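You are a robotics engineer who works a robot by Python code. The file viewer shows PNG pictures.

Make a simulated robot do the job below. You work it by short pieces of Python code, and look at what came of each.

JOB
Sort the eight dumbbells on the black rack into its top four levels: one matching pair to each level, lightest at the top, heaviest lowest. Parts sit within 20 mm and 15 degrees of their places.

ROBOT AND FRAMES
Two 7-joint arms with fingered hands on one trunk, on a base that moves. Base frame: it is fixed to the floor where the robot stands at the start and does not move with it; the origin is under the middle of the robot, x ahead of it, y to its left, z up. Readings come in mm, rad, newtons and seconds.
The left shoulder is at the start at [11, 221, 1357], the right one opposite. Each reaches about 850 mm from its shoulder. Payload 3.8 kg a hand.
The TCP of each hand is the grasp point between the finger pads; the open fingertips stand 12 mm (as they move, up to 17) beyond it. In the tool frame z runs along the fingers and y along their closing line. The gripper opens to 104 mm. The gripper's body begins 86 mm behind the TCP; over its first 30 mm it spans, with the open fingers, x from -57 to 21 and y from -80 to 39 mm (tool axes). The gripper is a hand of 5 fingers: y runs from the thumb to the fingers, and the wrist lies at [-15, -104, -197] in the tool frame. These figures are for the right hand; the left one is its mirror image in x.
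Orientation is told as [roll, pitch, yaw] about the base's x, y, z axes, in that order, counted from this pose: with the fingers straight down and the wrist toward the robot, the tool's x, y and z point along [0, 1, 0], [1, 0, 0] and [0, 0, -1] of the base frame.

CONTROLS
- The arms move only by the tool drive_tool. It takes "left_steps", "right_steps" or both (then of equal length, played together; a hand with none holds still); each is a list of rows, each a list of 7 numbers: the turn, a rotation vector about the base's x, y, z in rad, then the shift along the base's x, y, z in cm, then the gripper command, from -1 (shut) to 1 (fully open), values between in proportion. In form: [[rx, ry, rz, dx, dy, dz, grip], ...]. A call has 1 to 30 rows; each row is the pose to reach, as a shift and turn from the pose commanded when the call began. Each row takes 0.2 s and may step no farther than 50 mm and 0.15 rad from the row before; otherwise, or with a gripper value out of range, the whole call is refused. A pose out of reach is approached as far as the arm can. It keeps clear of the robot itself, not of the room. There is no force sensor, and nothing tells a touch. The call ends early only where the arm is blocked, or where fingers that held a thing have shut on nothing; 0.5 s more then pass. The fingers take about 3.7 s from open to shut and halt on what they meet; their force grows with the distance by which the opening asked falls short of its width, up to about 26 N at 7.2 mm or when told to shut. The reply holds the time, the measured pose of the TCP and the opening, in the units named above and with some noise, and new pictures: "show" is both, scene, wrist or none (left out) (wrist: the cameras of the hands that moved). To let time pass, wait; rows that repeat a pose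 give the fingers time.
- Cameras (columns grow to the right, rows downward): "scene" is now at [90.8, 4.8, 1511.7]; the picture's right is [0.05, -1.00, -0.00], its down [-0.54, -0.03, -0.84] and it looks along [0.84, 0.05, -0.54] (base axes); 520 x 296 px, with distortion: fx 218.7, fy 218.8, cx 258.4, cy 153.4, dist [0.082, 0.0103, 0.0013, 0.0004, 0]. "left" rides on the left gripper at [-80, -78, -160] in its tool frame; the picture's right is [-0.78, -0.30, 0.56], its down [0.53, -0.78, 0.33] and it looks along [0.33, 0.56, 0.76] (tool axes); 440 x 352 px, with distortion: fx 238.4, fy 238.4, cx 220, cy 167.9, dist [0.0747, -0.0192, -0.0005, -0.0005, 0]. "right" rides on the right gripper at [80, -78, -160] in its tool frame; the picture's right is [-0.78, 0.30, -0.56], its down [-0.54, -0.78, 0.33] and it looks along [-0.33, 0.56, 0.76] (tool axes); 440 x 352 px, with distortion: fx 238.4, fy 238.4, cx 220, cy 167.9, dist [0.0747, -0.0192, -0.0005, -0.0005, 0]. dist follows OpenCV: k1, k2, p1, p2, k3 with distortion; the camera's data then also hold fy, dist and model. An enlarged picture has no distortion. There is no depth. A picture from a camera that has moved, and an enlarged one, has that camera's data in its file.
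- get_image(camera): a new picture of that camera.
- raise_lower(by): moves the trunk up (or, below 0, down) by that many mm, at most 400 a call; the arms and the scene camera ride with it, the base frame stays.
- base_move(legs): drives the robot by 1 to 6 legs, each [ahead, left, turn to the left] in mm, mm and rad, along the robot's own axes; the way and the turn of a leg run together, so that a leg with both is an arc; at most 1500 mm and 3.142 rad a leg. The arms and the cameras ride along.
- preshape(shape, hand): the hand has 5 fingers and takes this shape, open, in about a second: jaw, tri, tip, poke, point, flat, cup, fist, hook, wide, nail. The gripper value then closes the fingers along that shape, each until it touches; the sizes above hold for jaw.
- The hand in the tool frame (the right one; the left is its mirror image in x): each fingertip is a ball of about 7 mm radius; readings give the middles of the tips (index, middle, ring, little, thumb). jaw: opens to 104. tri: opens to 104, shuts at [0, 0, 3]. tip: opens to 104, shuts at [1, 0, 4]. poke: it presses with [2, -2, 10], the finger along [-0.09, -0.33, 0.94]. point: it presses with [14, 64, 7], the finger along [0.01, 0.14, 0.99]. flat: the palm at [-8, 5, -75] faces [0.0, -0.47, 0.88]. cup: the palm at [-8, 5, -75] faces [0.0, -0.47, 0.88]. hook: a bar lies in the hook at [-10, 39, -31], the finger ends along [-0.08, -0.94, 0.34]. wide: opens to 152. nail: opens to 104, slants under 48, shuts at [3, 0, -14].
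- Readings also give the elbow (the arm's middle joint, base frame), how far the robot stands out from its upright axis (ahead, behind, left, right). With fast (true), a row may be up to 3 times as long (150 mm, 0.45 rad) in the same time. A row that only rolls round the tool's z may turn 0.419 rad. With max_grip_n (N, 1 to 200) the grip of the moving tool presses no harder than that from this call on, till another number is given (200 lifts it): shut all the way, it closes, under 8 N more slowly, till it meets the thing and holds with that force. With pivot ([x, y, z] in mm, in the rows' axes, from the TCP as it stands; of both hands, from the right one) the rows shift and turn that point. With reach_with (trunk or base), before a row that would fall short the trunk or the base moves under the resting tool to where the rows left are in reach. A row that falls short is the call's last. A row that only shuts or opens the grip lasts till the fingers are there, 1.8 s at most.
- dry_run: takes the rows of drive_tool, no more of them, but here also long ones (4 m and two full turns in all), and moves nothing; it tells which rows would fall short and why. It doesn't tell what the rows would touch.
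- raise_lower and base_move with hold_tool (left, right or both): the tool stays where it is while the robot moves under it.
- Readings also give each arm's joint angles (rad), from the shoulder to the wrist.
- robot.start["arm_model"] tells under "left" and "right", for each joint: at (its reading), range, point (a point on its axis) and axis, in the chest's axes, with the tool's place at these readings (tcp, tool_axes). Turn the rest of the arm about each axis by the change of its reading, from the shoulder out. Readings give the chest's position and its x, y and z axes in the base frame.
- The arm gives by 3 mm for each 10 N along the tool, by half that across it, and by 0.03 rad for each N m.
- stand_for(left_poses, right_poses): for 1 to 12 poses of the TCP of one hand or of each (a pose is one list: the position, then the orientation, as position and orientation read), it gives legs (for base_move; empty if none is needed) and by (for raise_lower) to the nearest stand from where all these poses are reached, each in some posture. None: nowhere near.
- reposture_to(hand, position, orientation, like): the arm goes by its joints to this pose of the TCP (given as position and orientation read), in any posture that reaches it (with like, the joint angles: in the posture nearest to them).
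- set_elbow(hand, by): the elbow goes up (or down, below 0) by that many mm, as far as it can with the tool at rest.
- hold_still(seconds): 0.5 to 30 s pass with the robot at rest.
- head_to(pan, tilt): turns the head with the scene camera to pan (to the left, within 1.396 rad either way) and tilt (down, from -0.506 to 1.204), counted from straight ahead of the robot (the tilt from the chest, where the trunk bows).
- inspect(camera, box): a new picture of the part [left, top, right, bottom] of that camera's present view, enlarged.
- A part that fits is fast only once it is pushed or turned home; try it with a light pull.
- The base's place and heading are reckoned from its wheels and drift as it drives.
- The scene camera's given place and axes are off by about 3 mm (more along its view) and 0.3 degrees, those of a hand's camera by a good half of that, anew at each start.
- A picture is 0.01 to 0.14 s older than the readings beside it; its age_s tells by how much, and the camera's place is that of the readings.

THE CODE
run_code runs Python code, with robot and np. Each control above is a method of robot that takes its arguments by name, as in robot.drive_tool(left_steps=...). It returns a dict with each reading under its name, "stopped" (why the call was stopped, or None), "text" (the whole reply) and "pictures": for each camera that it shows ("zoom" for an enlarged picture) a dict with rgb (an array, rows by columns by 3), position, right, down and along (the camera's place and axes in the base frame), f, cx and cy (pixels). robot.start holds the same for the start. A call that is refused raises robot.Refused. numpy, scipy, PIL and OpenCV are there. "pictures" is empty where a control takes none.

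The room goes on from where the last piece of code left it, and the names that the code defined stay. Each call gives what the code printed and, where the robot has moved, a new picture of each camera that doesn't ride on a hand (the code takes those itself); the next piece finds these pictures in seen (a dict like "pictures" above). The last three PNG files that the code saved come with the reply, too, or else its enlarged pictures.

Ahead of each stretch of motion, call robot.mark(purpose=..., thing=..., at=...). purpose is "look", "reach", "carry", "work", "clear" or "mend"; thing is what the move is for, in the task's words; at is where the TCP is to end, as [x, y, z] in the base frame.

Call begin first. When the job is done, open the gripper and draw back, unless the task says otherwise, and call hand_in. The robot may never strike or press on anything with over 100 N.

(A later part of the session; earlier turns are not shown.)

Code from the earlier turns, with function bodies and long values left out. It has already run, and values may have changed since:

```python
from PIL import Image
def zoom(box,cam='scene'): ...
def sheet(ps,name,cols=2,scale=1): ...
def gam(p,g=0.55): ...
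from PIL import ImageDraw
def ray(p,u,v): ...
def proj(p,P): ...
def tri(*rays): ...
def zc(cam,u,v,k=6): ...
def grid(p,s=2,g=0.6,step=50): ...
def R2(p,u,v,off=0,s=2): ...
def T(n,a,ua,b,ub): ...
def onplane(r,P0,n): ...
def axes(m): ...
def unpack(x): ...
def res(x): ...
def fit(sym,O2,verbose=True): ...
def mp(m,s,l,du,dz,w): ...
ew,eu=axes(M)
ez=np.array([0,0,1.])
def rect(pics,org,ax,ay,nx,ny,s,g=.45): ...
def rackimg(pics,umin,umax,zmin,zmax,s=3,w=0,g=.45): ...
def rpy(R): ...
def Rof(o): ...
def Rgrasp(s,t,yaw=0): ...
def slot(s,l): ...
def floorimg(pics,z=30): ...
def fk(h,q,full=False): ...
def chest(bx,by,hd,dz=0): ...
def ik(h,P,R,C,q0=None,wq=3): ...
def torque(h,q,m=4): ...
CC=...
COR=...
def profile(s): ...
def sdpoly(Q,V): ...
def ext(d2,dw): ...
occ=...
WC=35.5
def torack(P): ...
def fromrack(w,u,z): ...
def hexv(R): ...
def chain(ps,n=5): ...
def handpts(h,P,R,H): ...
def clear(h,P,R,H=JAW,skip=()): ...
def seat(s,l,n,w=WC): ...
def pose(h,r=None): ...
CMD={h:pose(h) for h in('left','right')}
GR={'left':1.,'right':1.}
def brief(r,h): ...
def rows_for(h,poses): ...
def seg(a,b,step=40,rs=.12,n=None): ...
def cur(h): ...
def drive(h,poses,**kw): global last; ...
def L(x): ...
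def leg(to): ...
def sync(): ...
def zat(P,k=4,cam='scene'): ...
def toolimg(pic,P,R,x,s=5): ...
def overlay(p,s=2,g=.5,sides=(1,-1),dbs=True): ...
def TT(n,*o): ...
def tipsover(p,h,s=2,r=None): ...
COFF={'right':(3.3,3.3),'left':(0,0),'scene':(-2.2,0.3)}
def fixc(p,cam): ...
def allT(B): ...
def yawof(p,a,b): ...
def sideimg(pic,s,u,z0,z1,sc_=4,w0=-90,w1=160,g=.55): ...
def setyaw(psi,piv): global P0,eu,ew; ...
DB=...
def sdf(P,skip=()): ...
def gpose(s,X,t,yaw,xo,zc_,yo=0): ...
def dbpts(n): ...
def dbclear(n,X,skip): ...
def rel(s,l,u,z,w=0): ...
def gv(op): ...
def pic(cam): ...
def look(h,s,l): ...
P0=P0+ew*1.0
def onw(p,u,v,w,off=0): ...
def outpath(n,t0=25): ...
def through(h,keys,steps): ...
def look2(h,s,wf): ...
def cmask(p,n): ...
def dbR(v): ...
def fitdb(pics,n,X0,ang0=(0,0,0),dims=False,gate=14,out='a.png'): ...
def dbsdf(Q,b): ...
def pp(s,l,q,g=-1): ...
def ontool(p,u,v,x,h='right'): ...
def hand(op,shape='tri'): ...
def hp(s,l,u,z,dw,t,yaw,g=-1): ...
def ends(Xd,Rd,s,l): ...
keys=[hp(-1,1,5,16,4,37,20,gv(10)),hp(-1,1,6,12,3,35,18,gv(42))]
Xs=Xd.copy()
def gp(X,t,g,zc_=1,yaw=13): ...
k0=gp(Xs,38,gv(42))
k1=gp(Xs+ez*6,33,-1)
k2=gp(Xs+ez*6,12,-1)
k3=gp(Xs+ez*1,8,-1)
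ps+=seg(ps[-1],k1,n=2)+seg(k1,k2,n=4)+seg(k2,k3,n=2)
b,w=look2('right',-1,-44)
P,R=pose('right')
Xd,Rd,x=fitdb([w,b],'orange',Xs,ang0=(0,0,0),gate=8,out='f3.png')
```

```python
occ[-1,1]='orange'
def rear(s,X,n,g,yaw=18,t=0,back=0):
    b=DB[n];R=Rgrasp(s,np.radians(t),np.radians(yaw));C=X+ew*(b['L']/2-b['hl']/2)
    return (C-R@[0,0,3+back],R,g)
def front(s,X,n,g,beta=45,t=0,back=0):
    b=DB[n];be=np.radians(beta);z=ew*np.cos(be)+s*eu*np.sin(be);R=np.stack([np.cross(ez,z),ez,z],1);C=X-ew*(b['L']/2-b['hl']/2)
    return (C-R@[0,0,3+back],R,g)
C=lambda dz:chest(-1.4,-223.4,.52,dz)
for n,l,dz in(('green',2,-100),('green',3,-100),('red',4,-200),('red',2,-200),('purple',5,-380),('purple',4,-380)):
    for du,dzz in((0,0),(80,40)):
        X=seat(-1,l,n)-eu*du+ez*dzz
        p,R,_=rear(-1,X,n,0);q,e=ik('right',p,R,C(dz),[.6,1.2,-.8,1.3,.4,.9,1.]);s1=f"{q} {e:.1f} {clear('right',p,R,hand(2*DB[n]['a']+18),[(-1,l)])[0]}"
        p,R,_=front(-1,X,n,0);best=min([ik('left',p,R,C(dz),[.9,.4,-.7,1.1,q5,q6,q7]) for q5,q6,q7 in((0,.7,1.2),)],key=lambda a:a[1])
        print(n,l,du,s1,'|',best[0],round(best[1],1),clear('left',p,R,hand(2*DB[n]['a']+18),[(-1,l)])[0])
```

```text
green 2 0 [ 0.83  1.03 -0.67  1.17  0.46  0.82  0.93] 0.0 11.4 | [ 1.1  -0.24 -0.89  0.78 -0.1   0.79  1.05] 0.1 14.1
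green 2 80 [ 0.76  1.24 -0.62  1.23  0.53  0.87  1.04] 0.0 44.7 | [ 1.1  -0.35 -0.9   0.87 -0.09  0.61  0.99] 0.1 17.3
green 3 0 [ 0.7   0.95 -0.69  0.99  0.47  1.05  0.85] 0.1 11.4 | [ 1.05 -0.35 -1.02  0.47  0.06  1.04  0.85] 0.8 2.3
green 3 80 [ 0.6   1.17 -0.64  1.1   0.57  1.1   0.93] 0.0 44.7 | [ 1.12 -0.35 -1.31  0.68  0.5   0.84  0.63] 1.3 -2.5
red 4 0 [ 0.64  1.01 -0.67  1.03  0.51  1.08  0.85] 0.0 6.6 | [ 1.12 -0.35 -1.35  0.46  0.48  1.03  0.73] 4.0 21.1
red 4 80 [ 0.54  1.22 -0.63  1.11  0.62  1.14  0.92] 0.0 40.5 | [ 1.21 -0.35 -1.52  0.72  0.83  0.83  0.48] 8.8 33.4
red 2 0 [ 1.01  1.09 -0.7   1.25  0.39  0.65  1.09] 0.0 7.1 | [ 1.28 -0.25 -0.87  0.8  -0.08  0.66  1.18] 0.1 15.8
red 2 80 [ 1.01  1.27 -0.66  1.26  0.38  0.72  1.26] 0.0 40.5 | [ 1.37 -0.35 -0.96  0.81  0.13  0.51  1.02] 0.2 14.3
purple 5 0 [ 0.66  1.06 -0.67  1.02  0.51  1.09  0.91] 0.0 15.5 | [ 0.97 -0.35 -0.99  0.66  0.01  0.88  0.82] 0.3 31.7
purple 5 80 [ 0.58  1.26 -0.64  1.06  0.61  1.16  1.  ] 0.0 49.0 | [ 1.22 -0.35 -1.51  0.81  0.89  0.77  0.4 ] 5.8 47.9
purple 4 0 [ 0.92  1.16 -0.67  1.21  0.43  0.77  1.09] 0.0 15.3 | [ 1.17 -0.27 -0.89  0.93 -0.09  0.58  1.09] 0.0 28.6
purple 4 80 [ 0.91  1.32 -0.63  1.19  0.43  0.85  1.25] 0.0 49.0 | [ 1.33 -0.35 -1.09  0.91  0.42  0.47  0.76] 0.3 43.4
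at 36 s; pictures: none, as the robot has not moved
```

```python
def PL(k): return L(k[0])+L(rpy(k[1]))
for beta in(45,60):
  for nl in([('green',2),('green',3)],[('red',4),('red',2)],[('purple',5),('purple',4)]):
    lp=[];rp=[]
    for n,l in nl:
        for du,dzz in((0,0),(70,40)):
            X=seat(-1,l,n)-eu*du+ez*dzz;lp.append(PL(front(-1,X,n,0,beta)));rp.append(PL(rear(-1,X,n,0,20)))
    print(beta,nl,robot.stand_for(left_poses=lp,right_poses=rp)['text'].replace('\n',' '))
for st in[(0,-225,.35),(0,-300,.35),(0,-300,.45),(30,-300,.3),(0,-360,.5)]:
  print(st)
  for n,l,dz in(('green',3,-150),('red',4,-250),('red',2,-250),('purple',5,-420)):
    for du,dzz in((0,0),(70,40)):
        X=seat(-1,l,n)-eu*du+ez*dzz
        p,R,_=rear(-1,X,n,0,20);q,e=ik('right',p,R,chest(*st,dz),[.6,1.2,-.8,1.3,.4,.9,1.]);s1=f"{q} {e:.1f}"
        p,R,_=front(-1,X,n,0,50);q,e=ik('left',p,R,chest(*st,dz),[.9,.4,-.7,1.1,0,.7,1.2])
        print(n,l,du,s1,'|',q,round(e,1))
```

```text
45 [('green', 2), ('green', 3)] legs: [[0.0, -75.0, 0.0]] by: -300.0
45 [('red', 4), ('red', 2)] legs: [[0.0, -75.0, 0.0], [0.0, 0.0, -0.262]] by: -300.0
45 [('purple', 5), ('purple', 4)] legs: [] by: -400.0
60 [('green', 2), ('green', 3)] legs: [[0.0, -75.0, 0.0], [0.0, 0.0, -0.262]] by: -300.0
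60 [('red', 4), ('red', 2)] legs: [[0.0, -75.0, 0.0], [0.0, 0.0, -0.262]] by: -300.0
60 [('purple', 5), ('purple', 4)] legs: [[0.0, -75.0, 0.0]] by: -400.0
(0, -225, 0.35)
green 3 0 [ 0.96  0.75 -0.81  0.92  0.34  0.95  0.93] 0.1 | [ 0.97 -0.06 -0.86  0.9  -0.1   0.83  1.01] 0.1
green 3 70 [ 0.93  0.93 -0.77  1.03  0.36  0.95  1.04] 0.1 | [ 0.98 -0.16 -0.87  0.98 -0.11  0.67  0.97] 0.0
red 4 0 [ 0.91  0.8  -0.79  0.97  0.36  0.96  0.94] 0.1 | [ 0.97 -0.12 -0.87  0.86 -0.1   0.83  0.98] 0.1
red 4 70 [ 0.89  0.98 -0.75  1.06  0.38  0.97  1.05] 0.1 | [ 0.98 -0.22 -0.87  0.92 -0.11  0.68  0.94] 0.1
red 2 0 [ 1.33  0.81 -0.9   1.05  0.25  0.61  1.2 ] 0.1 | [ 1.34 -0.01 -0.87  0.97 -0.06  0.58  1.31] 0.0
red 2 70 [ 1.4   0.94 -0.91  1.06  0.19  0.66  1.38] 0.1 | [ 1.41 -0.14 -0.87  0.94 -0.05  0.46  1.28] 0.0
purple 5 0 [ 0.94  0.83 -0.8   0.93  0.35  0.99  1.  ] 0.1 | [ 0.94 -0.11 -0.88  0.97 -0.11  0.74  0.97] 0.0
purple 5 70 [ 0.93  0.99 -0.76  0.99  0.36  1.02  1.12] 0.1 | [ 0.96 -0.24 -0.88  1.   -0.12  0.6   0.92] 0.0
(0, -300, 0.35)
green 3 0 [ 1.    0.6  -0.83  0.89  0.33  0.87  0.85] 0.1 | [ 0.99  0.07 -0.85  0.91 -0.09  0.92  1.1 ] 0.1
green 3 70 [ 0.96  0.81 -0.78  1.07  0.36  0.83  0.94] 0.0 | [ 0.99  0.01 -0.86  1.06 -0.09  0.72  1.07] 0.0
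red 4 0 [ 0.95  0.67 -0.81  0.97  0.35  0.87  0.85] 0.1 | [ 0.98  0.03 -0.85  0.89 -0.09  0.91  1.07] 0.1
red 4 70 [ 0.91  0.87 -0.76  1.12  0.38  0.84  0.94] 0.0 | [ 0.98 -0.05 -0.87  1.03 -0.1   0.71  1.04] 0.0
red 2 0 [ 1.36  0.65 -0.91  1.    0.27  0.53  1.09] 0.1 | [ 1.35  0.12 -0.86  0.95 -0.06  0.69  1.4 ] 0.1
red 2 70 [ 1.41  0.82 -0.93  1.09  0.23  0.54  1.26] 0.1 | [ 1.41  0.03 -0.88  1.01 -0.05  0.53  1.38] 0.0
purple 5 0 [ 0.97  0.71 -0.81  0.95  0.34  0.89  0.9 ] 0.1 | [ 0.94  0.04 -0.86  1.03 -0.09  0.81  1.06] 0.0
purple 5 70 [ 0.94  0.9  -0.77  1.08  0.37  0.88  1.01] 0.1 | [ 0.96 -0.05 -0.88  1.12 -0.1   0.63  1.02] 0.0
(0, -300, 0.45)
green 3 0 [ 0.87  0.77 -0.73  1.06  0.4   0.82  0.79] 0.0 | [ 1.07 -0.1  -0.88  0.69 -0.1   1.02  1.11] 0.2
green 3 70 [ 0.81  0.98 -0.68  1.21  0.46  0.8   0.88] 0.0 | [ 1.04 -0.14 -0.9   0.89 -0.1   0.8   1.08] 0.1
red 4 0 [ 0.81  0.83 -0.71  1.12  0.43  0.82  0.79] 0.0 | [ 1.06 -0.14 -0.88  0.67 -0.1   1.01  1.08] 0.2
red 4 70 [ 0.75  1.04 -0.65  1.25  0.49  0.82  0.88] 0.0 | [ 1.04 -0.19 -0.9   0.85 -0.1   0.8   1.05] 0.1
red 2 0 [ 1.27  0.82 -0.83  1.16  0.31  0.47  1.07] 0.1 | [ 1.42 -0.06 -0.87  0.74 -0.07  0.8   1.4 ] 0.1
red 2 70 [ 1.32  0.99 -0.85  1.22  0.26  0.49  1.25] 0.1 | [ 1.46 -0.14 -0.88  0.82 -0.06  0.63  1.38] 0.1
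purple 5 0 [ 0.83  0.88 -0.71  1.1   0.43  0.85  0.84] 0.0 | [ 1.01 -0.11 -0.9   0.85 -0.1   0.89  1.07] 0.1
purple 5 70 [ 0.78  1.07 -0.66  1.21  0.48  0.86  0.94] 0.0 | [ 1.01 -0.19 -0.92  0.97 -0.1   0.71  1.04] 0.0
(30, -300, 0.3)
green 3 0 [ 0.94  0.61 -0.81  1.05  0.35  0.8   0.8 ] 0.1 | [ 0.86  0.24 -0.82  1.21 -0.07  0.79  1.09] 0.0
green 3 70 [ 0.91  0.81 -0.77  1.21  0.38  0.77  0.9 ] 0.0 | [ 0.88  0.15 -0.84  1.33 -0.09  0.6   1.06] 0.0
red 4 0 [ 0.89  0.67 -0.79  1.11  0.37  0.8   0.8 ] 0.0 | [ 0.86  0.19 -0.83  1.2  -0.08  0.77  1.06] 0.0
red 4 70 [ 0.86  0.87 -0.75  1.25  0.4   0.79  0.9 ] 0.0 | [ 0.87  0.1  -0.85  1.3  -0.1   0.59  1.03] 0.0
red 2 0 [ 1.31  0.64 -0.89  1.15  0.3   0.46  1.05] 0.1 | [ 1.26  0.3  -0.85  1.25 -0.03  0.55  1.4 ] 0.0
red 2 70 [ 1.38  0.82 -0.91  1.22  0.28  0.47  1.22] 0.1 | [ 1.33  0.19 -0.88  1.29 -0.01  0.38  1.37] 0.0
purple 5 0 [ 0.91  0.72 -0.8   1.1   0.36  0.82  0.86] 0.0 | [ 0.83  0.19 -0.83  1.3  -0.08  0.69  1.05] 0.0
purple 5 70 [ 0.89  0.91 -0.75  1.22  0.39  0.82  0.97] 0.0 | [ 0.86  0.08 -0.86  1.37 -0.11  0.51  1.01] 0.0
(0, -360, 0.5)
green 3 0 [ 0.87  0.71 -0.71  1.07  0.41  0.75  0.71] 0.0 | [ 1.19 -0.17 -0.86  0.38 -0.11  1.24  1.18] 0.6
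green 3 70 [ 0.78  0.93 -0.64  1.26  0.48  0.71  0.78] 0.0 | [ 1.1  -0.12 -0.9   0.79 -0.1   0.93  1.16] 0.1
red 4 0 [ 0.8   0.77 -0.68  1.14  0.44  0.75  0.7 ] 0.0 | [ 1.17 -0.2  -0.86  0.39 -0.11  1.21  1.15] 0.6
red 4 70 [ 0.72  0.99 -0.61  1.31  0.52  0.73  0.77] 0.0 | [ 1.09 -0.16 -0.9   0.77 -0.1   0.91  1.13] 0.1
red 2 0 [ 1.26  0.75 -0.8   1.15  0.32  0.4   0.97] 0.0 | [ 1.52 -0.13 -0.84  0.42 -0.09  1.03  1.46] 0.5
red 2 70 [ 1.31  0.95 -0.83  1.26  0.3   0.39  1.14] 0.1 | [ 1.51 -0.14 -0.87  0.68 -0.07  0.78  1.45] 0.2
purple 5 0 [ 0.81  0.83 -0.68  1.15  0.44  0.76  0.75] 0.0 | [ 1.08 -0.1  -0.89  0.71 -0.1   1.03  1.15] 0.1
purple 5 70 [ 0.73  1.04 -0.62  1.29  0.52  0.76  0.83] 0.0 | [ 1.05 -0.13 -0.92  0.93 -0.1   0.8   1.12] 0.1
at 36 s; pictures: scene
```

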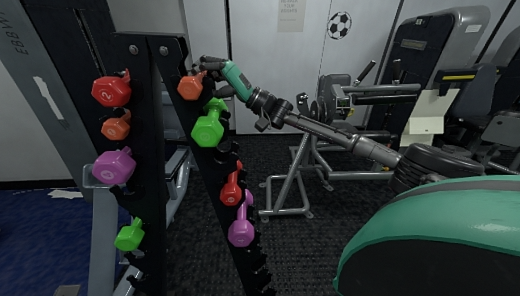

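```python
SU=-3
def seat(s,l,n,w=WC): return fromrack(w,s*(CC[s,l][0]+SU),CC[s,l][1]-22.7+DB[n]['r'])
P,R=CMD['right'];Xg=seat(-1,2,'green')
robot.mark(purpose='clear',thing='orange 1 kg dumbbell, top level right',at=L(P-eu*70))
k0=(P-ez*2,R,gv(44));k1=(P-eu*45,R,gv(46));k2=(P-eu*80-ez*8,R,gv(56))
ps=[k0]+seg(k0,k1,n=4)+seg(k1,k2,n=2);print([clear('right',p,r,hand((g+1)*52))[0] for p,r,g in ps])
drive('right',ps,max_grip_n=200)
robot.mark(purpose='reach',thing='green 3 kg dumbbell, right side level 2',at=L(rear(-1,Xg,'green',0)[0]))
pre=rear(-1,Xg-eu*85,'green',gv(88),20)
ps=seg(cur('right'),pre,n=6);print([clear('right',p,r,hand((g+1)*52))[0] for p,r,g in ps])
drive('right',ps)
last=robot.base_move(legs=[leg((28,-288,.3))],hold_tool='right');print(last['stopped'],last['robot x, y, heading'])
if not last['stopped']:
    last=robot.raise_lower(by=-280,hold_tool='right');print(last['stopped'])
    last=robot.head_to(pan=-0.3,tilt=0.2)
print(last['text']);sync()
```

```text
[0.1, 3.5, 9.3, 12.4, 13.1, 18.0, 27.1]
t 38.1 stopped None pos [657.4, -273.4, 1369.4] rack [  34.94 -156.63 1369.4 ] open 54.6 q [0.52, 1.407, -0.571, 1.543, 0.653, 0.822, 0.892]
  err [-0.34  0.25 -0.2 ] [-2. -1. -5.] tips [[9.0, 35.0, 3.6], [-8.7, 35.4, 3.4], [-25.1, -7.0, -54.4], [-36.9, -8.5, -61.8], [0.2, -36.7, 2.9]]
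[24.9, 14.6, 12.7, 25.6, 38.6, 50.7]
t 39.8 stopped None pos [723.8, -320.8, 1274.0] rack [ 107.68 -193.57 1274.  ] open 88.4 q [0.579, 1.107, -0.667, 1.079, 0.599, 1.098, 0.826]
  err [ 1.   -1.42  0.4 ] [-1. -2. -2.] tips [[9.3, 51.4, 4.4], [-9.1, 51.0, 4.5], [-25.1, -7.0, -54.4], [-36.9, -8.5, -61.8], [-0.4, -52.6, 2.9]]
None [28.3, -286.4, 0.3]
None
time: 48.5
left_position: [456.2, -36.9, 700.6]
left_orientation: [0.0, 0.001, 0.301]
left_opening: 103.6
left_shape: jaw
left_fingertips: [[-5.9, 58.2, 1.8], [11.4, 59.0, 3.5], [28.2, 60.1, -0.1], [43.3, 57.0, -19.3], [0.3, -58.5, 2.6]]
left_joint angles: [0.342, 0.386, -0.506, 2.147, 0.026, -1.485, 0.623]
left_elbow: [62.4, 55.8, 788.0]
right_position: [723.2, -322.0, 1273.2]
right_orientation: [-2.919, -1.567, -2.292]
right_opening: 88.4
right_shape: tri
right_fingertips: [[9.3, 51.4, 4.4], [-9.1, 51.0, 4.5], [-25.1, -7.0, -54.4], [-36.9, -8.5, -61.8], [-0.4, -52.6, 2.9]]
right_joint angles: [1.466, 1.059, -0.768, 1.557, 0.375, 0.37, 1.206]
right_elbow: [394.5, -665.3, 1021.0]
trunk travel left (down, up): [-146.0, 310.0]
robot x, y, heading: [28.3, -286.4, 0.3]
stands out: [674.0, 359.0, 385.0, 538.0]
chest position: [69.0, -276.1, 1067.6]
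chest axes: [[0.9256, 0.2854, -0.2484], [-0.2946, 0.9556, 0.0001], [0.2374, 0.0731, 0.9687]]
head pan, tilt: [-0.302, 0.201]
at 49 s; pictures: scene
```

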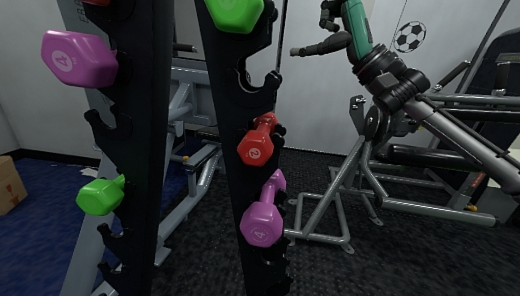

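```python
def CH(): return np.array(last['chest position'],float),np.array(last['chest axes'],float).T
for beta in(45,55):
  for n,l in(('green',2),('green',3),('red',4),('purple',5)):
    for du,dzz in((0,0),(70,40)):
        X=seat(-1,l,n)-eu*du+ez*dzz
        p,R,_=rear(-1,X,n,0,15);q,e=ik('right',p,R,CH(),last['right_joint angles']);s1=f"{q} {e:.1f}"
        p,R,_=front(-1,X,n,0,beta);q,e=ik('left',p,R,CH(),[1.1,.4,-.7,1.4,0,.7,1.2])
        print(beta,n,l,du,s1,'|',q,round(e,1))
BETA=50
p,R,_=front(-1,Xg,'green',0,BETA);preL=(p-R[:,2]*75,R)
qL,e=ik('left',*preL,CH(),[1.1,.4,-.7,1.4,0,.7,1.2]);print(qL,e,preL[0])
q0=np.array(last['left_joint angles']);c,Rc=CH()
for a in np.linspace(0,1,11):
    p,R=fk('left',q0+(qL-q0)*a);print(round(a,1),c+Rc@p,clear('left',c+Rc@p,Rc@R,hand(102,'jaw')))
```

```text
45 green 2 0 [ 1.6   0.82 -0.89  1.39  0.31  0.39  1.22] 0.0 | [ 1.5   0.43 -0.83  1.67  0.05  0.17  1.35] 0.1
45 green 2 70 [ 1.7   0.99 -0.94  1.4   0.27  0.45  1.41] 0.1 | [ 1.61  0.28 -0.87  1.65  0.09  0.    1.29] 0.1
45 green 3 0 [ 1.27  0.88 -0.75  1.48  0.38  0.52  1.02] 0.0 | [ 1.19  0.37 -0.78  1.75 -0.04  0.24  1.19] 0.1
45 green 3 70 [ 1.32  1.07 -0.75  1.53  0.41  0.56  1.16] 0.0 | [ 1.28  0.22 -0.83  1.75 -0.06  0.06  1.15] 0.1
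45 red 4 0 [ 1.03  0.9  -0.71  1.48  0.44  0.7   0.86] 0.1 | [ 0.95  0.29 -0.78  1.69 -0.11  0.4   1.02] 0.0
45 red 4 70 [ 1.03  1.12 -0.69  1.55  0.54  0.75  0.95] 0.1 | [ 1.01  0.14 -0.83  1.72 -0.16  0.22  1.  ] 0.1
45 purple 5 0 [ 0.91  0.77 -0.81  1.12  0.39  1.09  0.77] 0.1 | [ 0.71  0.2  -0.81  1.44 -0.13  0.73  0.77] 0.0
45 purple 5 70 [ 0.85  0.98 -0.77  1.26  0.48  1.1   0.84] 0.1 | [ 0.71  0.08 -0.85  1.53 -0.18  0.56  0.73] 0.1
55 green 2 0 [ 1.6   0.82 -0.89  1.39  0.31  0.39  1.22] 0.0 | [ 1.55  0.41 -0.87  1.52  0.03  0.41  1.5 ] 0.1
55 green 2 70 [ 1.7   0.99 -0.94  1.4   0.27  0.45  1.41] 0.1 | [ 1.66  0.28 -0.91  1.51  0.07  0.25  1.45] 0.1
55 green 3 0 [ 1.27  0.88 -0.75  1.48  0.38  0.52  1.02] 0.0 | [ 1.28  0.38 -0.84  1.6  -0.02  0.47  1.32] 0.0
55 green 3 70 [ 1.32  1.07 -0.75  1.53  0.41  0.56  1.16] 0.0 | [ 1.37  0.24 -0.88  1.62 -0.01  0.29  1.28] 0.0
55 red 4 0 [ 1.03  0.9  -0.71  1.48  0.44  0.7   0.86] 0.1 | [ 1.07  0.31 -0.84  1.54 -0.07  0.6   1.15] 0.0
55 red 4 70 [ 1.03  1.12 -0.69  1.55  0.54  0.75  0.95] 0.1 | [ 1.12  0.18 -0.89  1.59 -0.09  0.42  1.12] 0.0
55 purple 5 0 [ 0.91  0.77 -0.81  1.12  0.39  1.09  0.77] 0.1 | [ 0.85  0.21 -0.88  1.3  -0.12  0.9   0.92] 0.0
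55 purple 5 70 [ 0.85  0.98 -0.77  1.26  0.48  1.1   0.84] 0.1 | [ 0.85  0.11 -0.92  1.4  -0.14  0.71  0.88] 0.0
[ 1.47  0.65 -0.79  1.74  0.07  0.33  1.51] 0.06627306635978697 [ 553.91 -144.61 1273.6 ]
0.0 [454.84 -37.66 700.26] (149.9, array([ -8.,  64., -41.]))
0.1 [516.72 -39.87 745.83] (91.0, array([ -8.,  66., -12.]))
0.2 [568.69 -45.31 801.19] (43.5, array([ -8.,  66., -12.]))
0.3 [608.96 -53.84 863.65] (7.3, array([-28.,  58.,   0.]))
0.4 [636.43 -65.07 930.32] (-8.2, array([-28.,  57., -16.]))
0.5 [650.74 -78.38 998.25] (-7.8, array([-28.,  53., -30.]))
0.6 [ 652.19  -92.97 1064.68] (-8.6, array([-28.,  53., -30.]))
0.7 [ 641.68 -107.91 1127.17] (-7.5, array([-43.,  54., -26.]))
0.8 [ 620.6  -122.18 1183.7 ] (3.2, array([-43.,  57., -19.]))
0.9 [ 590.68 -134.74 1232.82] (31.4, array([-43.,  57., -19.]))
1.0 [ 553.87 -144.61 1273.61] (41.3, array([-9., 58.,  3.]))
at 49 s; pictures: none, as the robot has not moved
```

```python
ps=seg(cur('left'),preL+(gv(88),),step=36,rs=.11);print(len(ps),[clear('left',p,r,hand(102))[0] for p,r,g in ps])
d=robot.dry_run(left_steps=rows_for('left',ps))['text'];print(d)
if d.startswith('every row'):
    robot.mark(purpose='reach',thing='green 3 kg dumbbell, front head',at=L(front(-1,Xg,'green',0,BETA)[0]))
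    last=robot.preshape(shape='tri',hand='left')
    last=robot.head_to(pan=-0.3,tilt=-0.12)
    drive('left',ps);print(last['left_elbow'],last['chest position'])
    wl=pic('left');wr=pic('right');sheet([tipsover(wl,'left'),tipsover(fixc(wr,'right'),'right')],'a.png')
```

```text
18 [140.9, 122.6, 110.4, 100.4, 98.2, 103.3, 116.4, 115.6, 113.2, 107.0, 95.5, 83.8, 71.7, 60.5, 47.0, 31.3, 34.2, 41.3]
every row is in reach
left fingertips at the last pose, as now bent (base frame): [[549.0, -151.0, 1332.0], [564.0, -143.0, 1333.0], [577.0, -130.0, 1334.0], [580.0, -106.0, 1331.0], [554.0, -147.0, 1215.0]]
t 54.8 stopped None pos [552.7, -144.6, 1273.6] rack [ -87.83  -44.92 1273.6 ] open 86.5 q [1.183, 0.176, -0.26, 1.745, 1.922, -0.62, -0.726]
  err [-1.21  0.01  0.  ] [-4. -4. -4.] tips [[-9.1, 51.2, 4.3], [8.9, 52.5, 4.3], [24.8, -7.3, -55.0], [36.2, -7.2, -62.3], [0.2, -51.5, 3.6]]
[266.9, 62.7, 904.7] [69.3, -275.4, 1067.8]
at 55 s; pictures: scene, a.png
```

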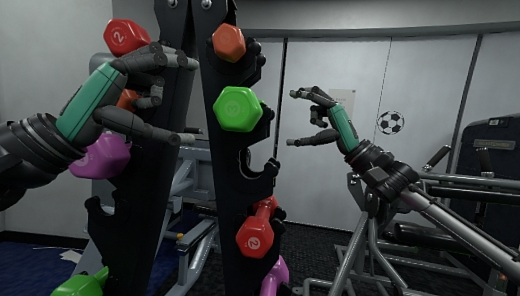

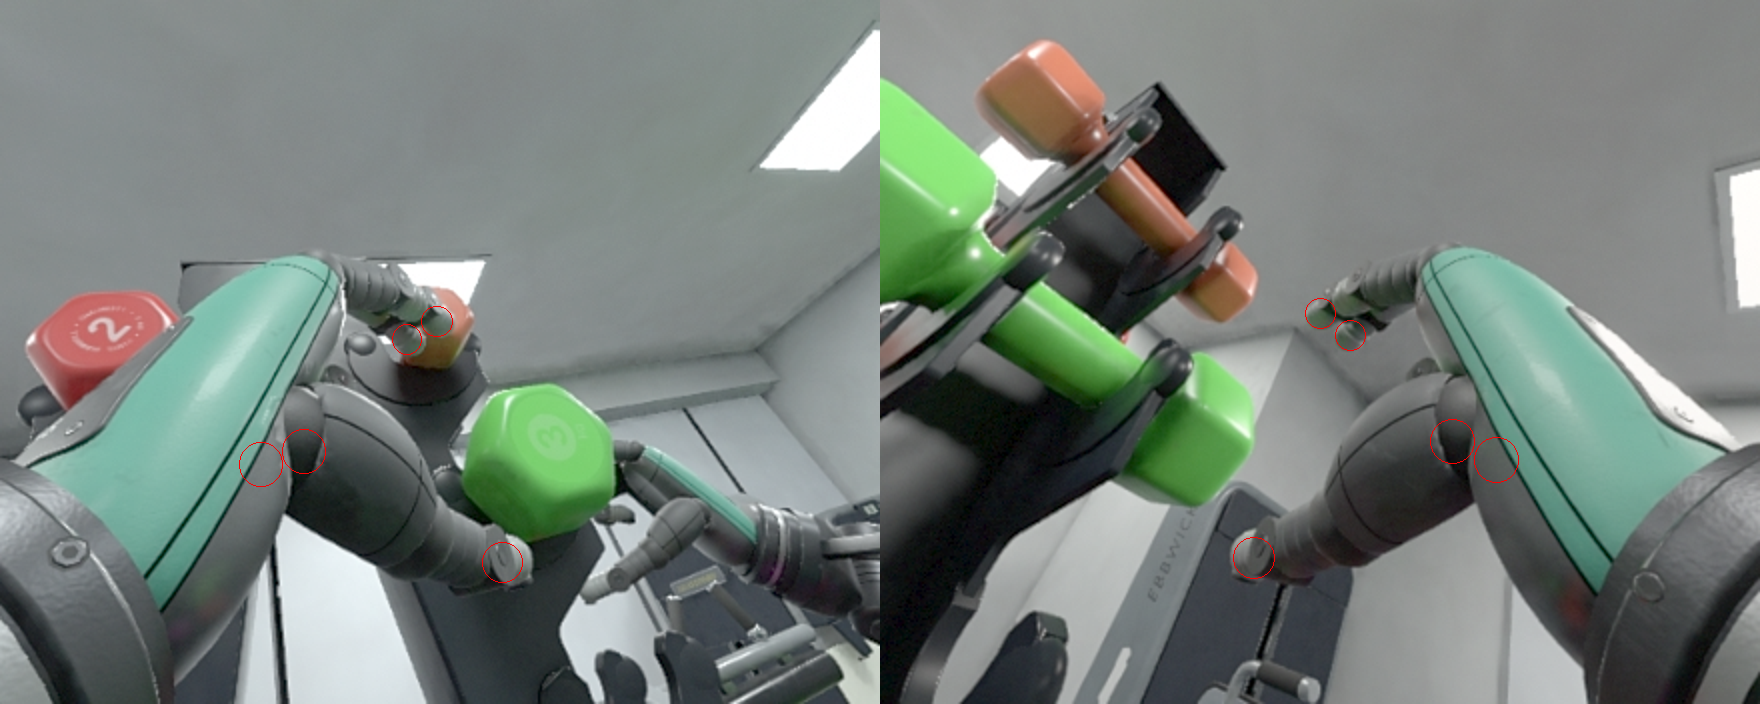

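```python
def tips2(p,s=2):
    im=Image.fromarray(grid(p,s,.6));d=ImageDraw.Draw(im)
    for h in('left','right'):
        P,R=pose(h)
        for t in np.array(last[h+'_fingertips'])[[0,1,4]]:
            X=P+R@t;u,v=(proj(p,X)[0]+.5)*s-.5;dd=((X-p['position'])@p['along'])
            if dd>30: rr=6.7*s*p['f']/dd;d.ellipse([u-rr,v-rr,u+rr,v+rr],outline=(255,0,0))
    return np.array(im)
Pl,Rl=pose('left');Pr,Rr=pose('right')
s_l=zat(Pl,3);s_r=zat(Pr,4);l1=zc('left',210,160,6);l2=zc('left',252,282,6)
sheet([tips2(s_l),tips2(s_r)],'a.png',1);sheet([tips2(l1),tips2(l2)],'b.png')
s_k=zat(fromrack(0,-120,1225),2.6);r_k=fixc(zc('right',120,170,1.8),'right')
sheet([overlay(s_k,sides=(-1,)),overlay(r_k,sides=(-1,))],'c.png')
```

```text
at 55 s; pictures: a.png, b.png
```

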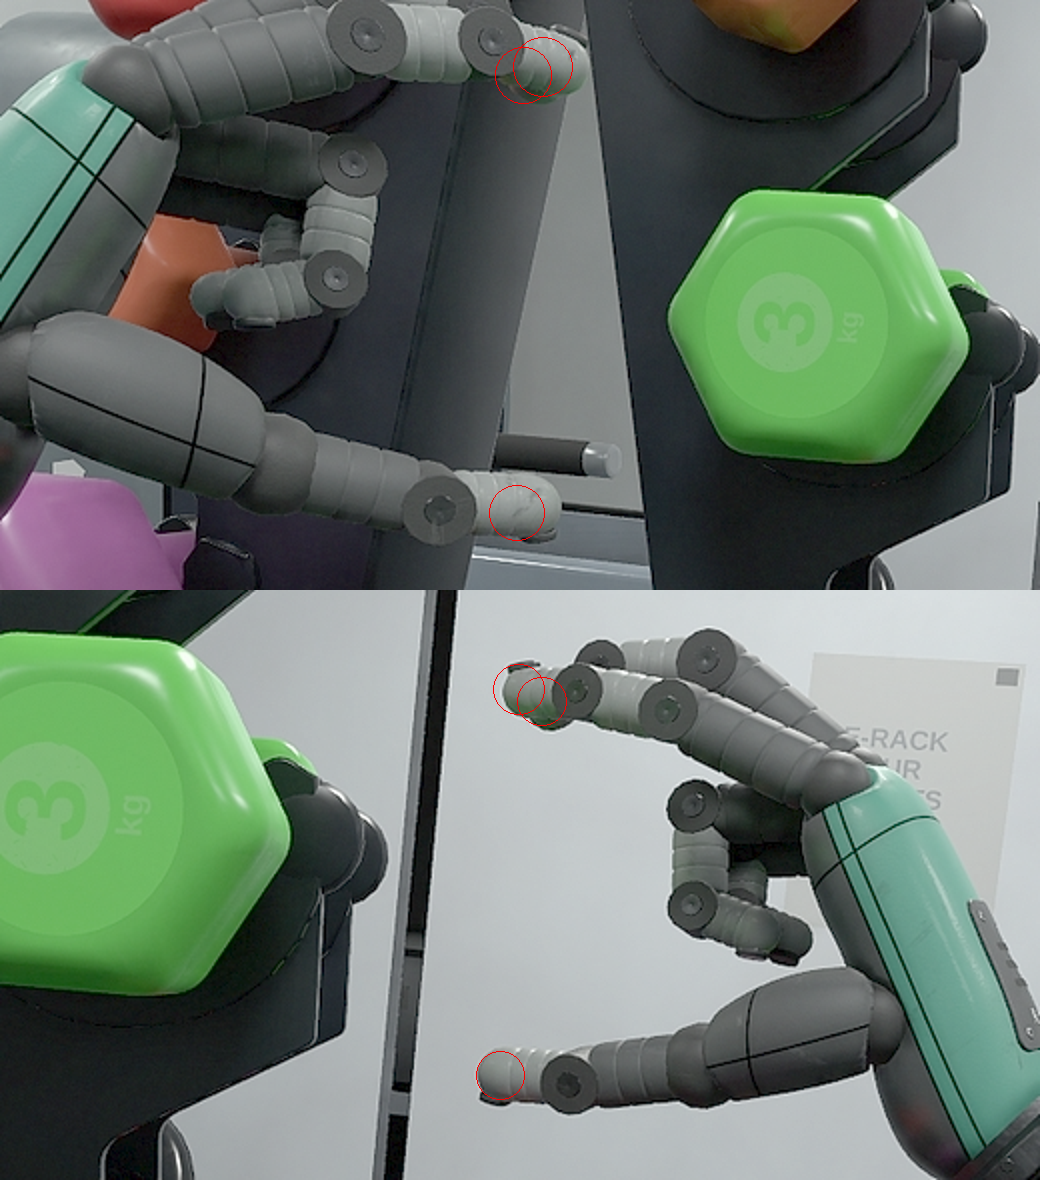

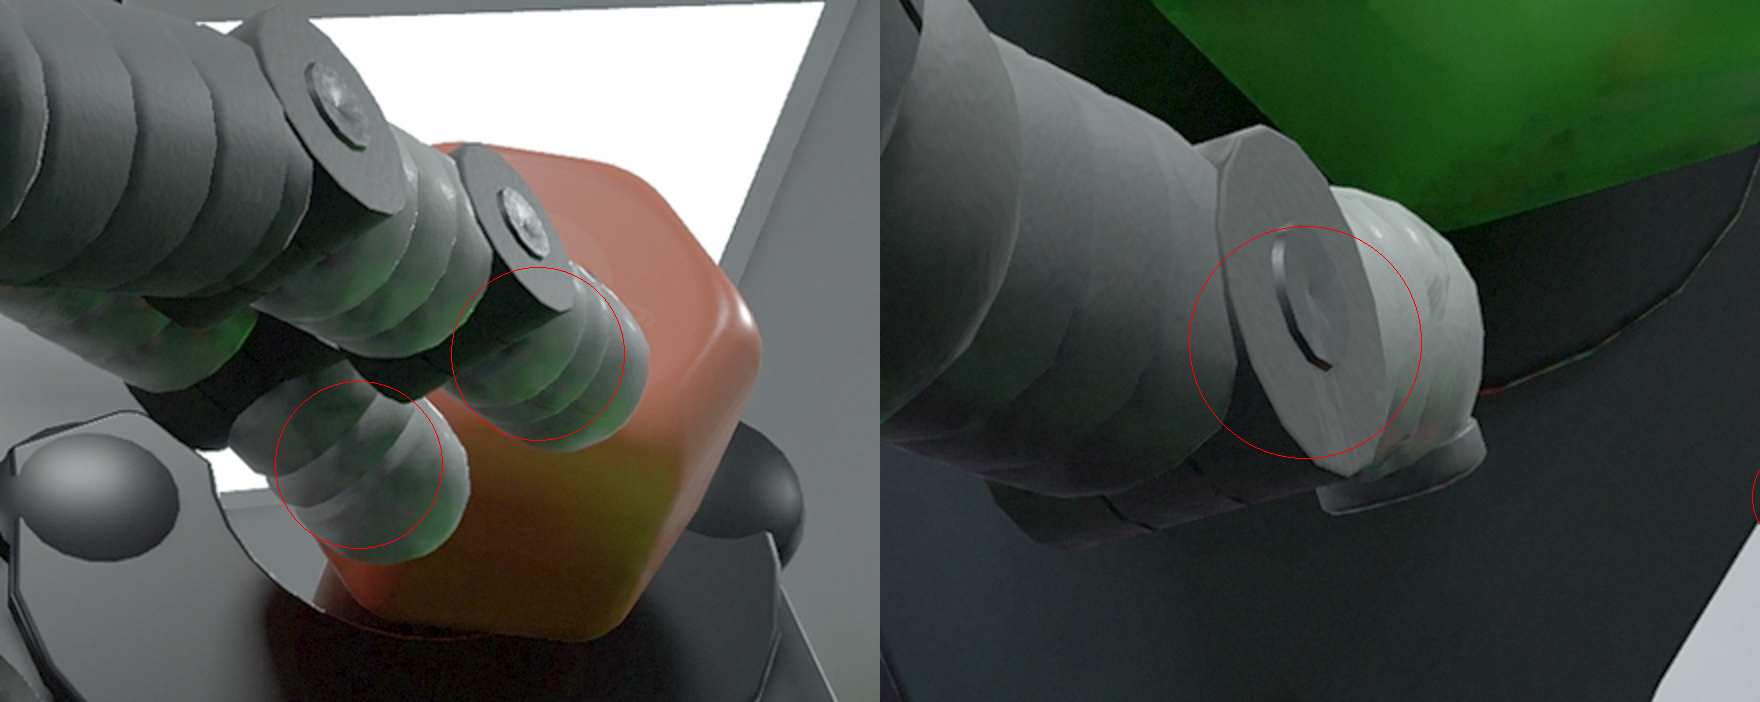

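```python
COFF['left']=(-2.5,0);NF=[0]
def show(ps,cols=2):
    NF[0]+=1;sheet(ps,'v%03d.png'%NF[0],cols)
s_kc=fixc(s_k,'scene')
show([overlay(s_kc,sides=(-1,)),overlay(r_k,sides=(-1,))])
Xd,Rd,x=fitdb([fixc(wl,'left'),fixc(wr,'right'),s_kc],'green',Xg,gate=8,dims=True,out='f4.png');ends(Xd,Rd,-1,2)
show([rackimg([fixc(zat(fromrack(0,-120,z),3.5),'scene') for z in(1100,1190,1290)],-220,-40,1040,1340,s=4,w=1)],1)
```

```text
green centre [  41.16 -101.59 1275.65] yaw,pitch,roll [ 3.04 -1.61  1.1 ] [ 15.5   33.52  50.41 204.84  10.39] inl 0.54
ends rel [[-4.0, -6.4], [-7.2, -4.6]]
at 55 s; pictures: v002.png
```

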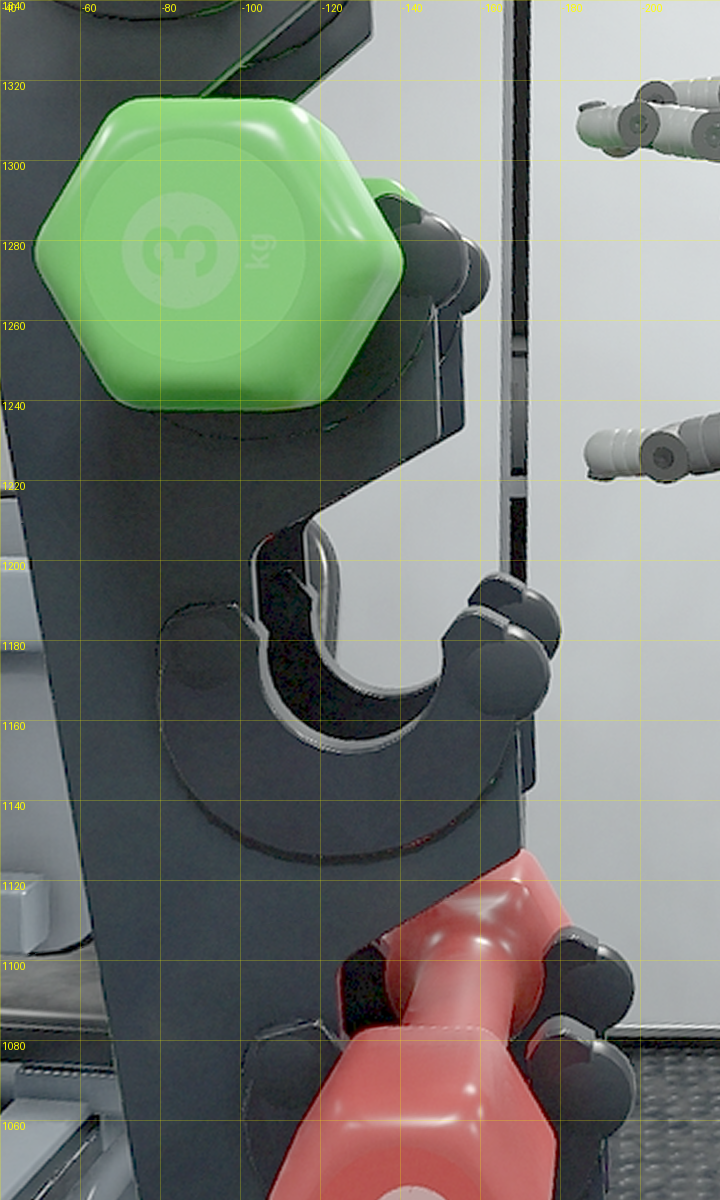

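```python
show([overlay(s_kc,sides=(-1,)),overlay(r_k,sides=(-1,))],1)
show([sideimg([fixc(wr,'right'),r_k],-1,104,1220,1340)],1);print(torack(r_k['position']),torack(s_kc['position']))
lz=fixc(zc('left',268,228,4),'left');show([grid(lz)],1)
```

```text
[[ -19.46 -316.99 1193.22]] [[-387.82 -196.38 1249.54]]
at 55 s; pictures: v003.png, v004.png, v005.png
```

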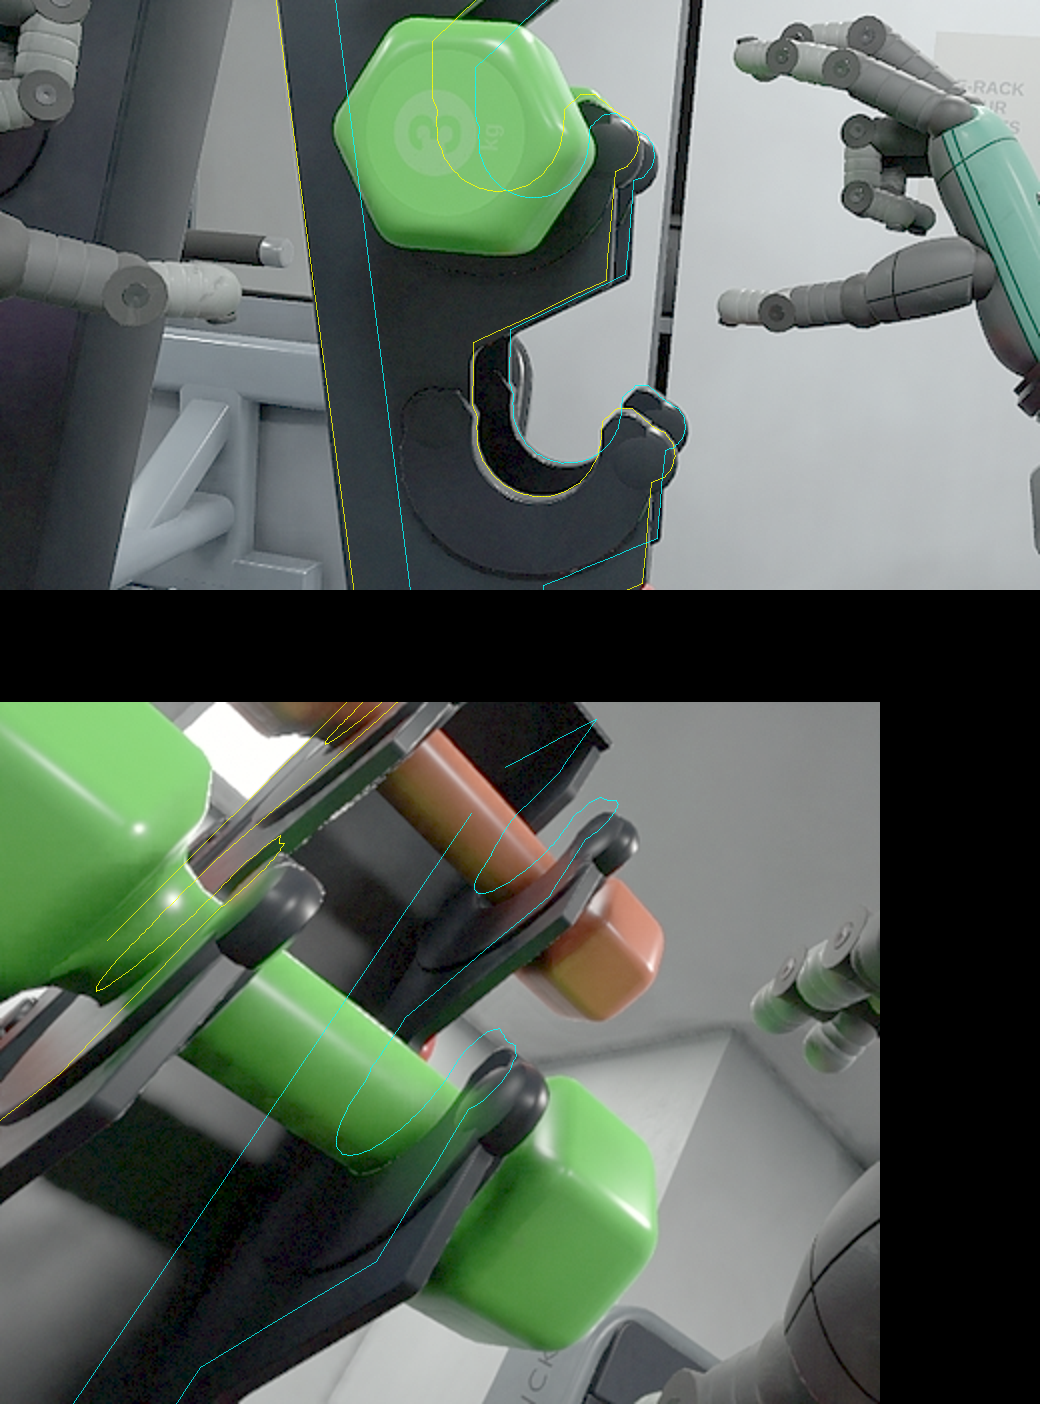

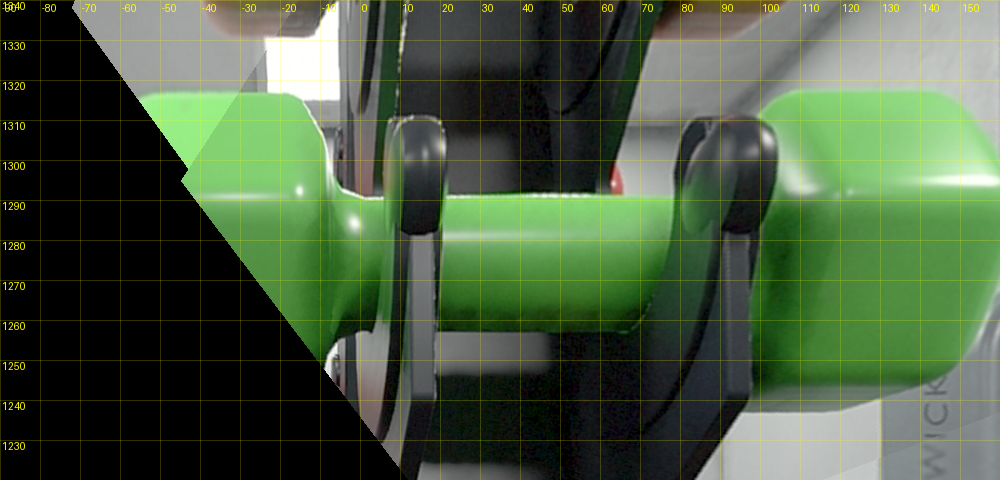

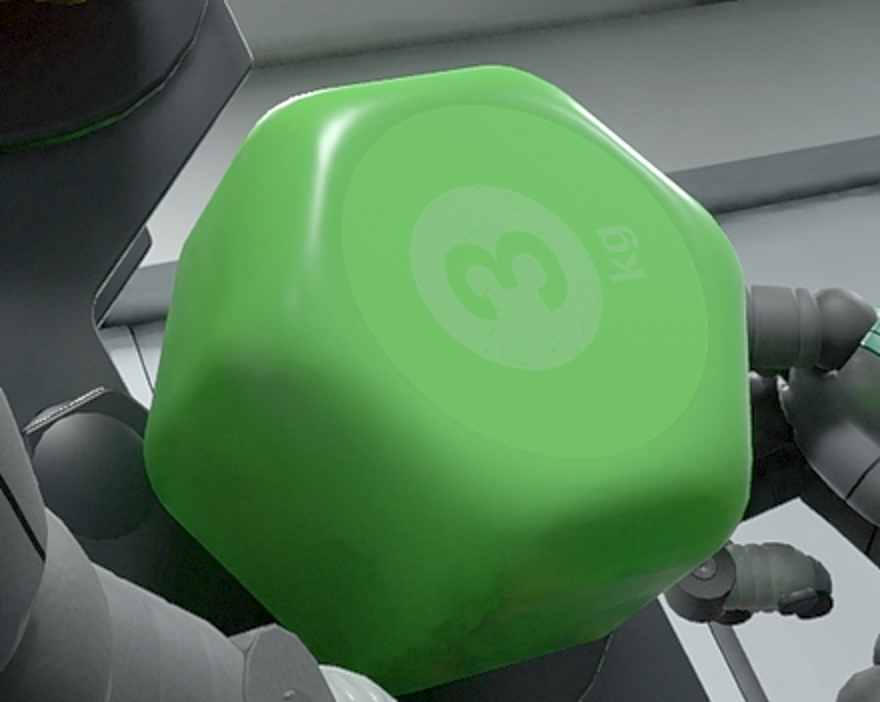

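```python
P0=P0+ew*3
TT('green face',(fixc(s_l,'scene'),797,322),(lz,525,282))
CC[-1,2]=(106.5,1281);CC[-1,3]=(128,1175);COR[-1,2]=(149,1230.5);COR[-1,3]=(170,1127);CC[-1,4]=(149.5,1071);PROF={s:profile(s) for s in(1,-1)}
DB['green'].update(a=33.3,r=15.3,rr=10)
def drive2(pl,pr,dry=False,**kw):
    global last
    a=dict(left_steps=rows_for('left',pl),right_steps=rows_for('right',pr))
    if dry: return robot.dry_run(**a)['text']
    r=robot.drive_tool(**a,**kw);last=r
    for h,ps in(('left',pl),('right',pr)): CMD[h]=ps[-1][:2];GR[h]=ps[-1][2];brief(r,h)
    if r['stopped']: print(r['text']);sync()
    return r
Xg=seat(-1,2,'green');print(torack(Xg))
RY=17
kl=front(-1,Xg,'green',gv(86),BETA);kr=rear(-1,Xg,'green',gv(86),RY,back=1)
pl=seg(cur('left'),kl,n=7);pr=seg(cur('right'),kr,n=7)
print([clear('left',p,r,hand(86))[0] for p,r,g in pl],[clear('right',p,r,hand(86))[0] for p,r,g in pr],clear('left',*kl[:2],hand(86)),clear('right',*kr[:2],hand(86)))
# reach check for the whole carry
ways=[Xg,rel(-1,2,70,40),rel(-1,3,70,40),seat(-1,3,'green')]
print(drive2([front(-1,X,'green',0,BETA) for X in ways],[rear(-1,X,'green',0,RY) for X in ways],dry=True))
```

```text
green face [ -62.53 -105.83 1272.75] [0.7 0.7]
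[[  35.5 -103.5 1273.6]]
[31.8, 22.2, 14.1, 9.5, 8.9, 7.4, 4.5] [41.5, 34.4, 23.7, 14.1, 9.2, 8.7, 0.6] (4.5, array([ 10.,  45., -32.])) (0.6, array([-26.,   2., -40.]))
every row is in reach
left fingertips at the last pose, as now bent (base frame): [[586.0, -238.0, 1219.0], [602.0, -228.0, 1220.0], [585.0, -170.0, 1161.0], [591.0, -157.0, 1160.0], [594.0, -232.0, 1116.0]]
right fingertips at the last pose, as now bent (base frame): [[729.0, -247.0, 1219.0], [745.0, -255.0, 1218.0], [734.0, -315.0, 1160.0], [742.0, -327.0, 1159.0], [737.0, -252.0, 1115.0]]
at 55 s; pictures: scene
```

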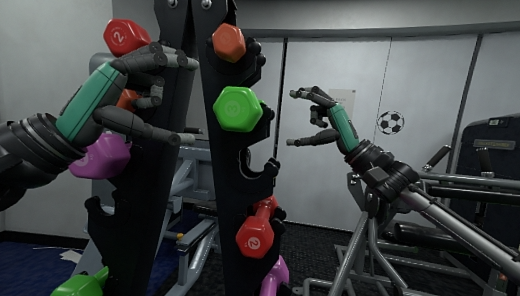

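```python
Xg=fromrack(WC,-105,1273.3)
def grab(s,X,n,op,nrows=7,lead=None):
    hs,hf=('right','left') if s<0 else ('left','right')
    K={hf:front(s,X,n,gv(op),BETA),hs:rear(s,X,n,gv(op),RY,back=1)};ps={}
    for h in K:
        a=lead[h] if lead else [];ps[h]=a+seg(a[-1] if a else cur(h),K[h],n=nrows)+[K[h][:2]+(-1,)]
    return drive2(ps['left'],ps['right'])
def look3(X,k=2.4,s=-1):
    sc_=fixc(zat(X,k),'scene');l=fixc(pic('left'),'left');r=fixc(pic('right'),'right')
    show([grid(l),grid(r)]);show([overlay(sc_,sides=(s,),g=.6)],1);return [l,r,sc_]
grab(-1,Xg,'green',86)
V=look3(Xg)
```

```text
t 58.5 stopped None pos [593.8, -209.6, 1273.3] rack [ -40.48 -103.05 1273.3 ] open 58.1 q [1.292, 0.115, -0.449, 1.588, 2.047, -0.478, -0.915]
  err [-2.08 -0.04  0.  ] [-2. -4. -2.] tips [[-8.0, 38.3, 3.3], [9.5, 37.7, 4.2], [25.0, -7.7, -61.0], [36.6, -7.2, -66.8], [0.5, -38.7, 3.6]]
t 58.5 stopped None pos [738.7, -235.3, 1273.1] rack [ 106.63 -106.81 1273.1 ] open 58.0 q [1.567, 0.824, -0.853, 1.421, 0.312, 0.337, 1.171]
  err [ 0.6   1.95 -0.2 ] [ 1. -0. -8.] tips [[8.7, 37.5, 3.7], [-8.3, 37.8, 4.1], [-25.3, -6.7, -60.4], [-35.3, -8.0, -65.3], [0.2, -39.1, 2.5]]
at 59 s; pictures: scene, v006.png, v007.png
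```

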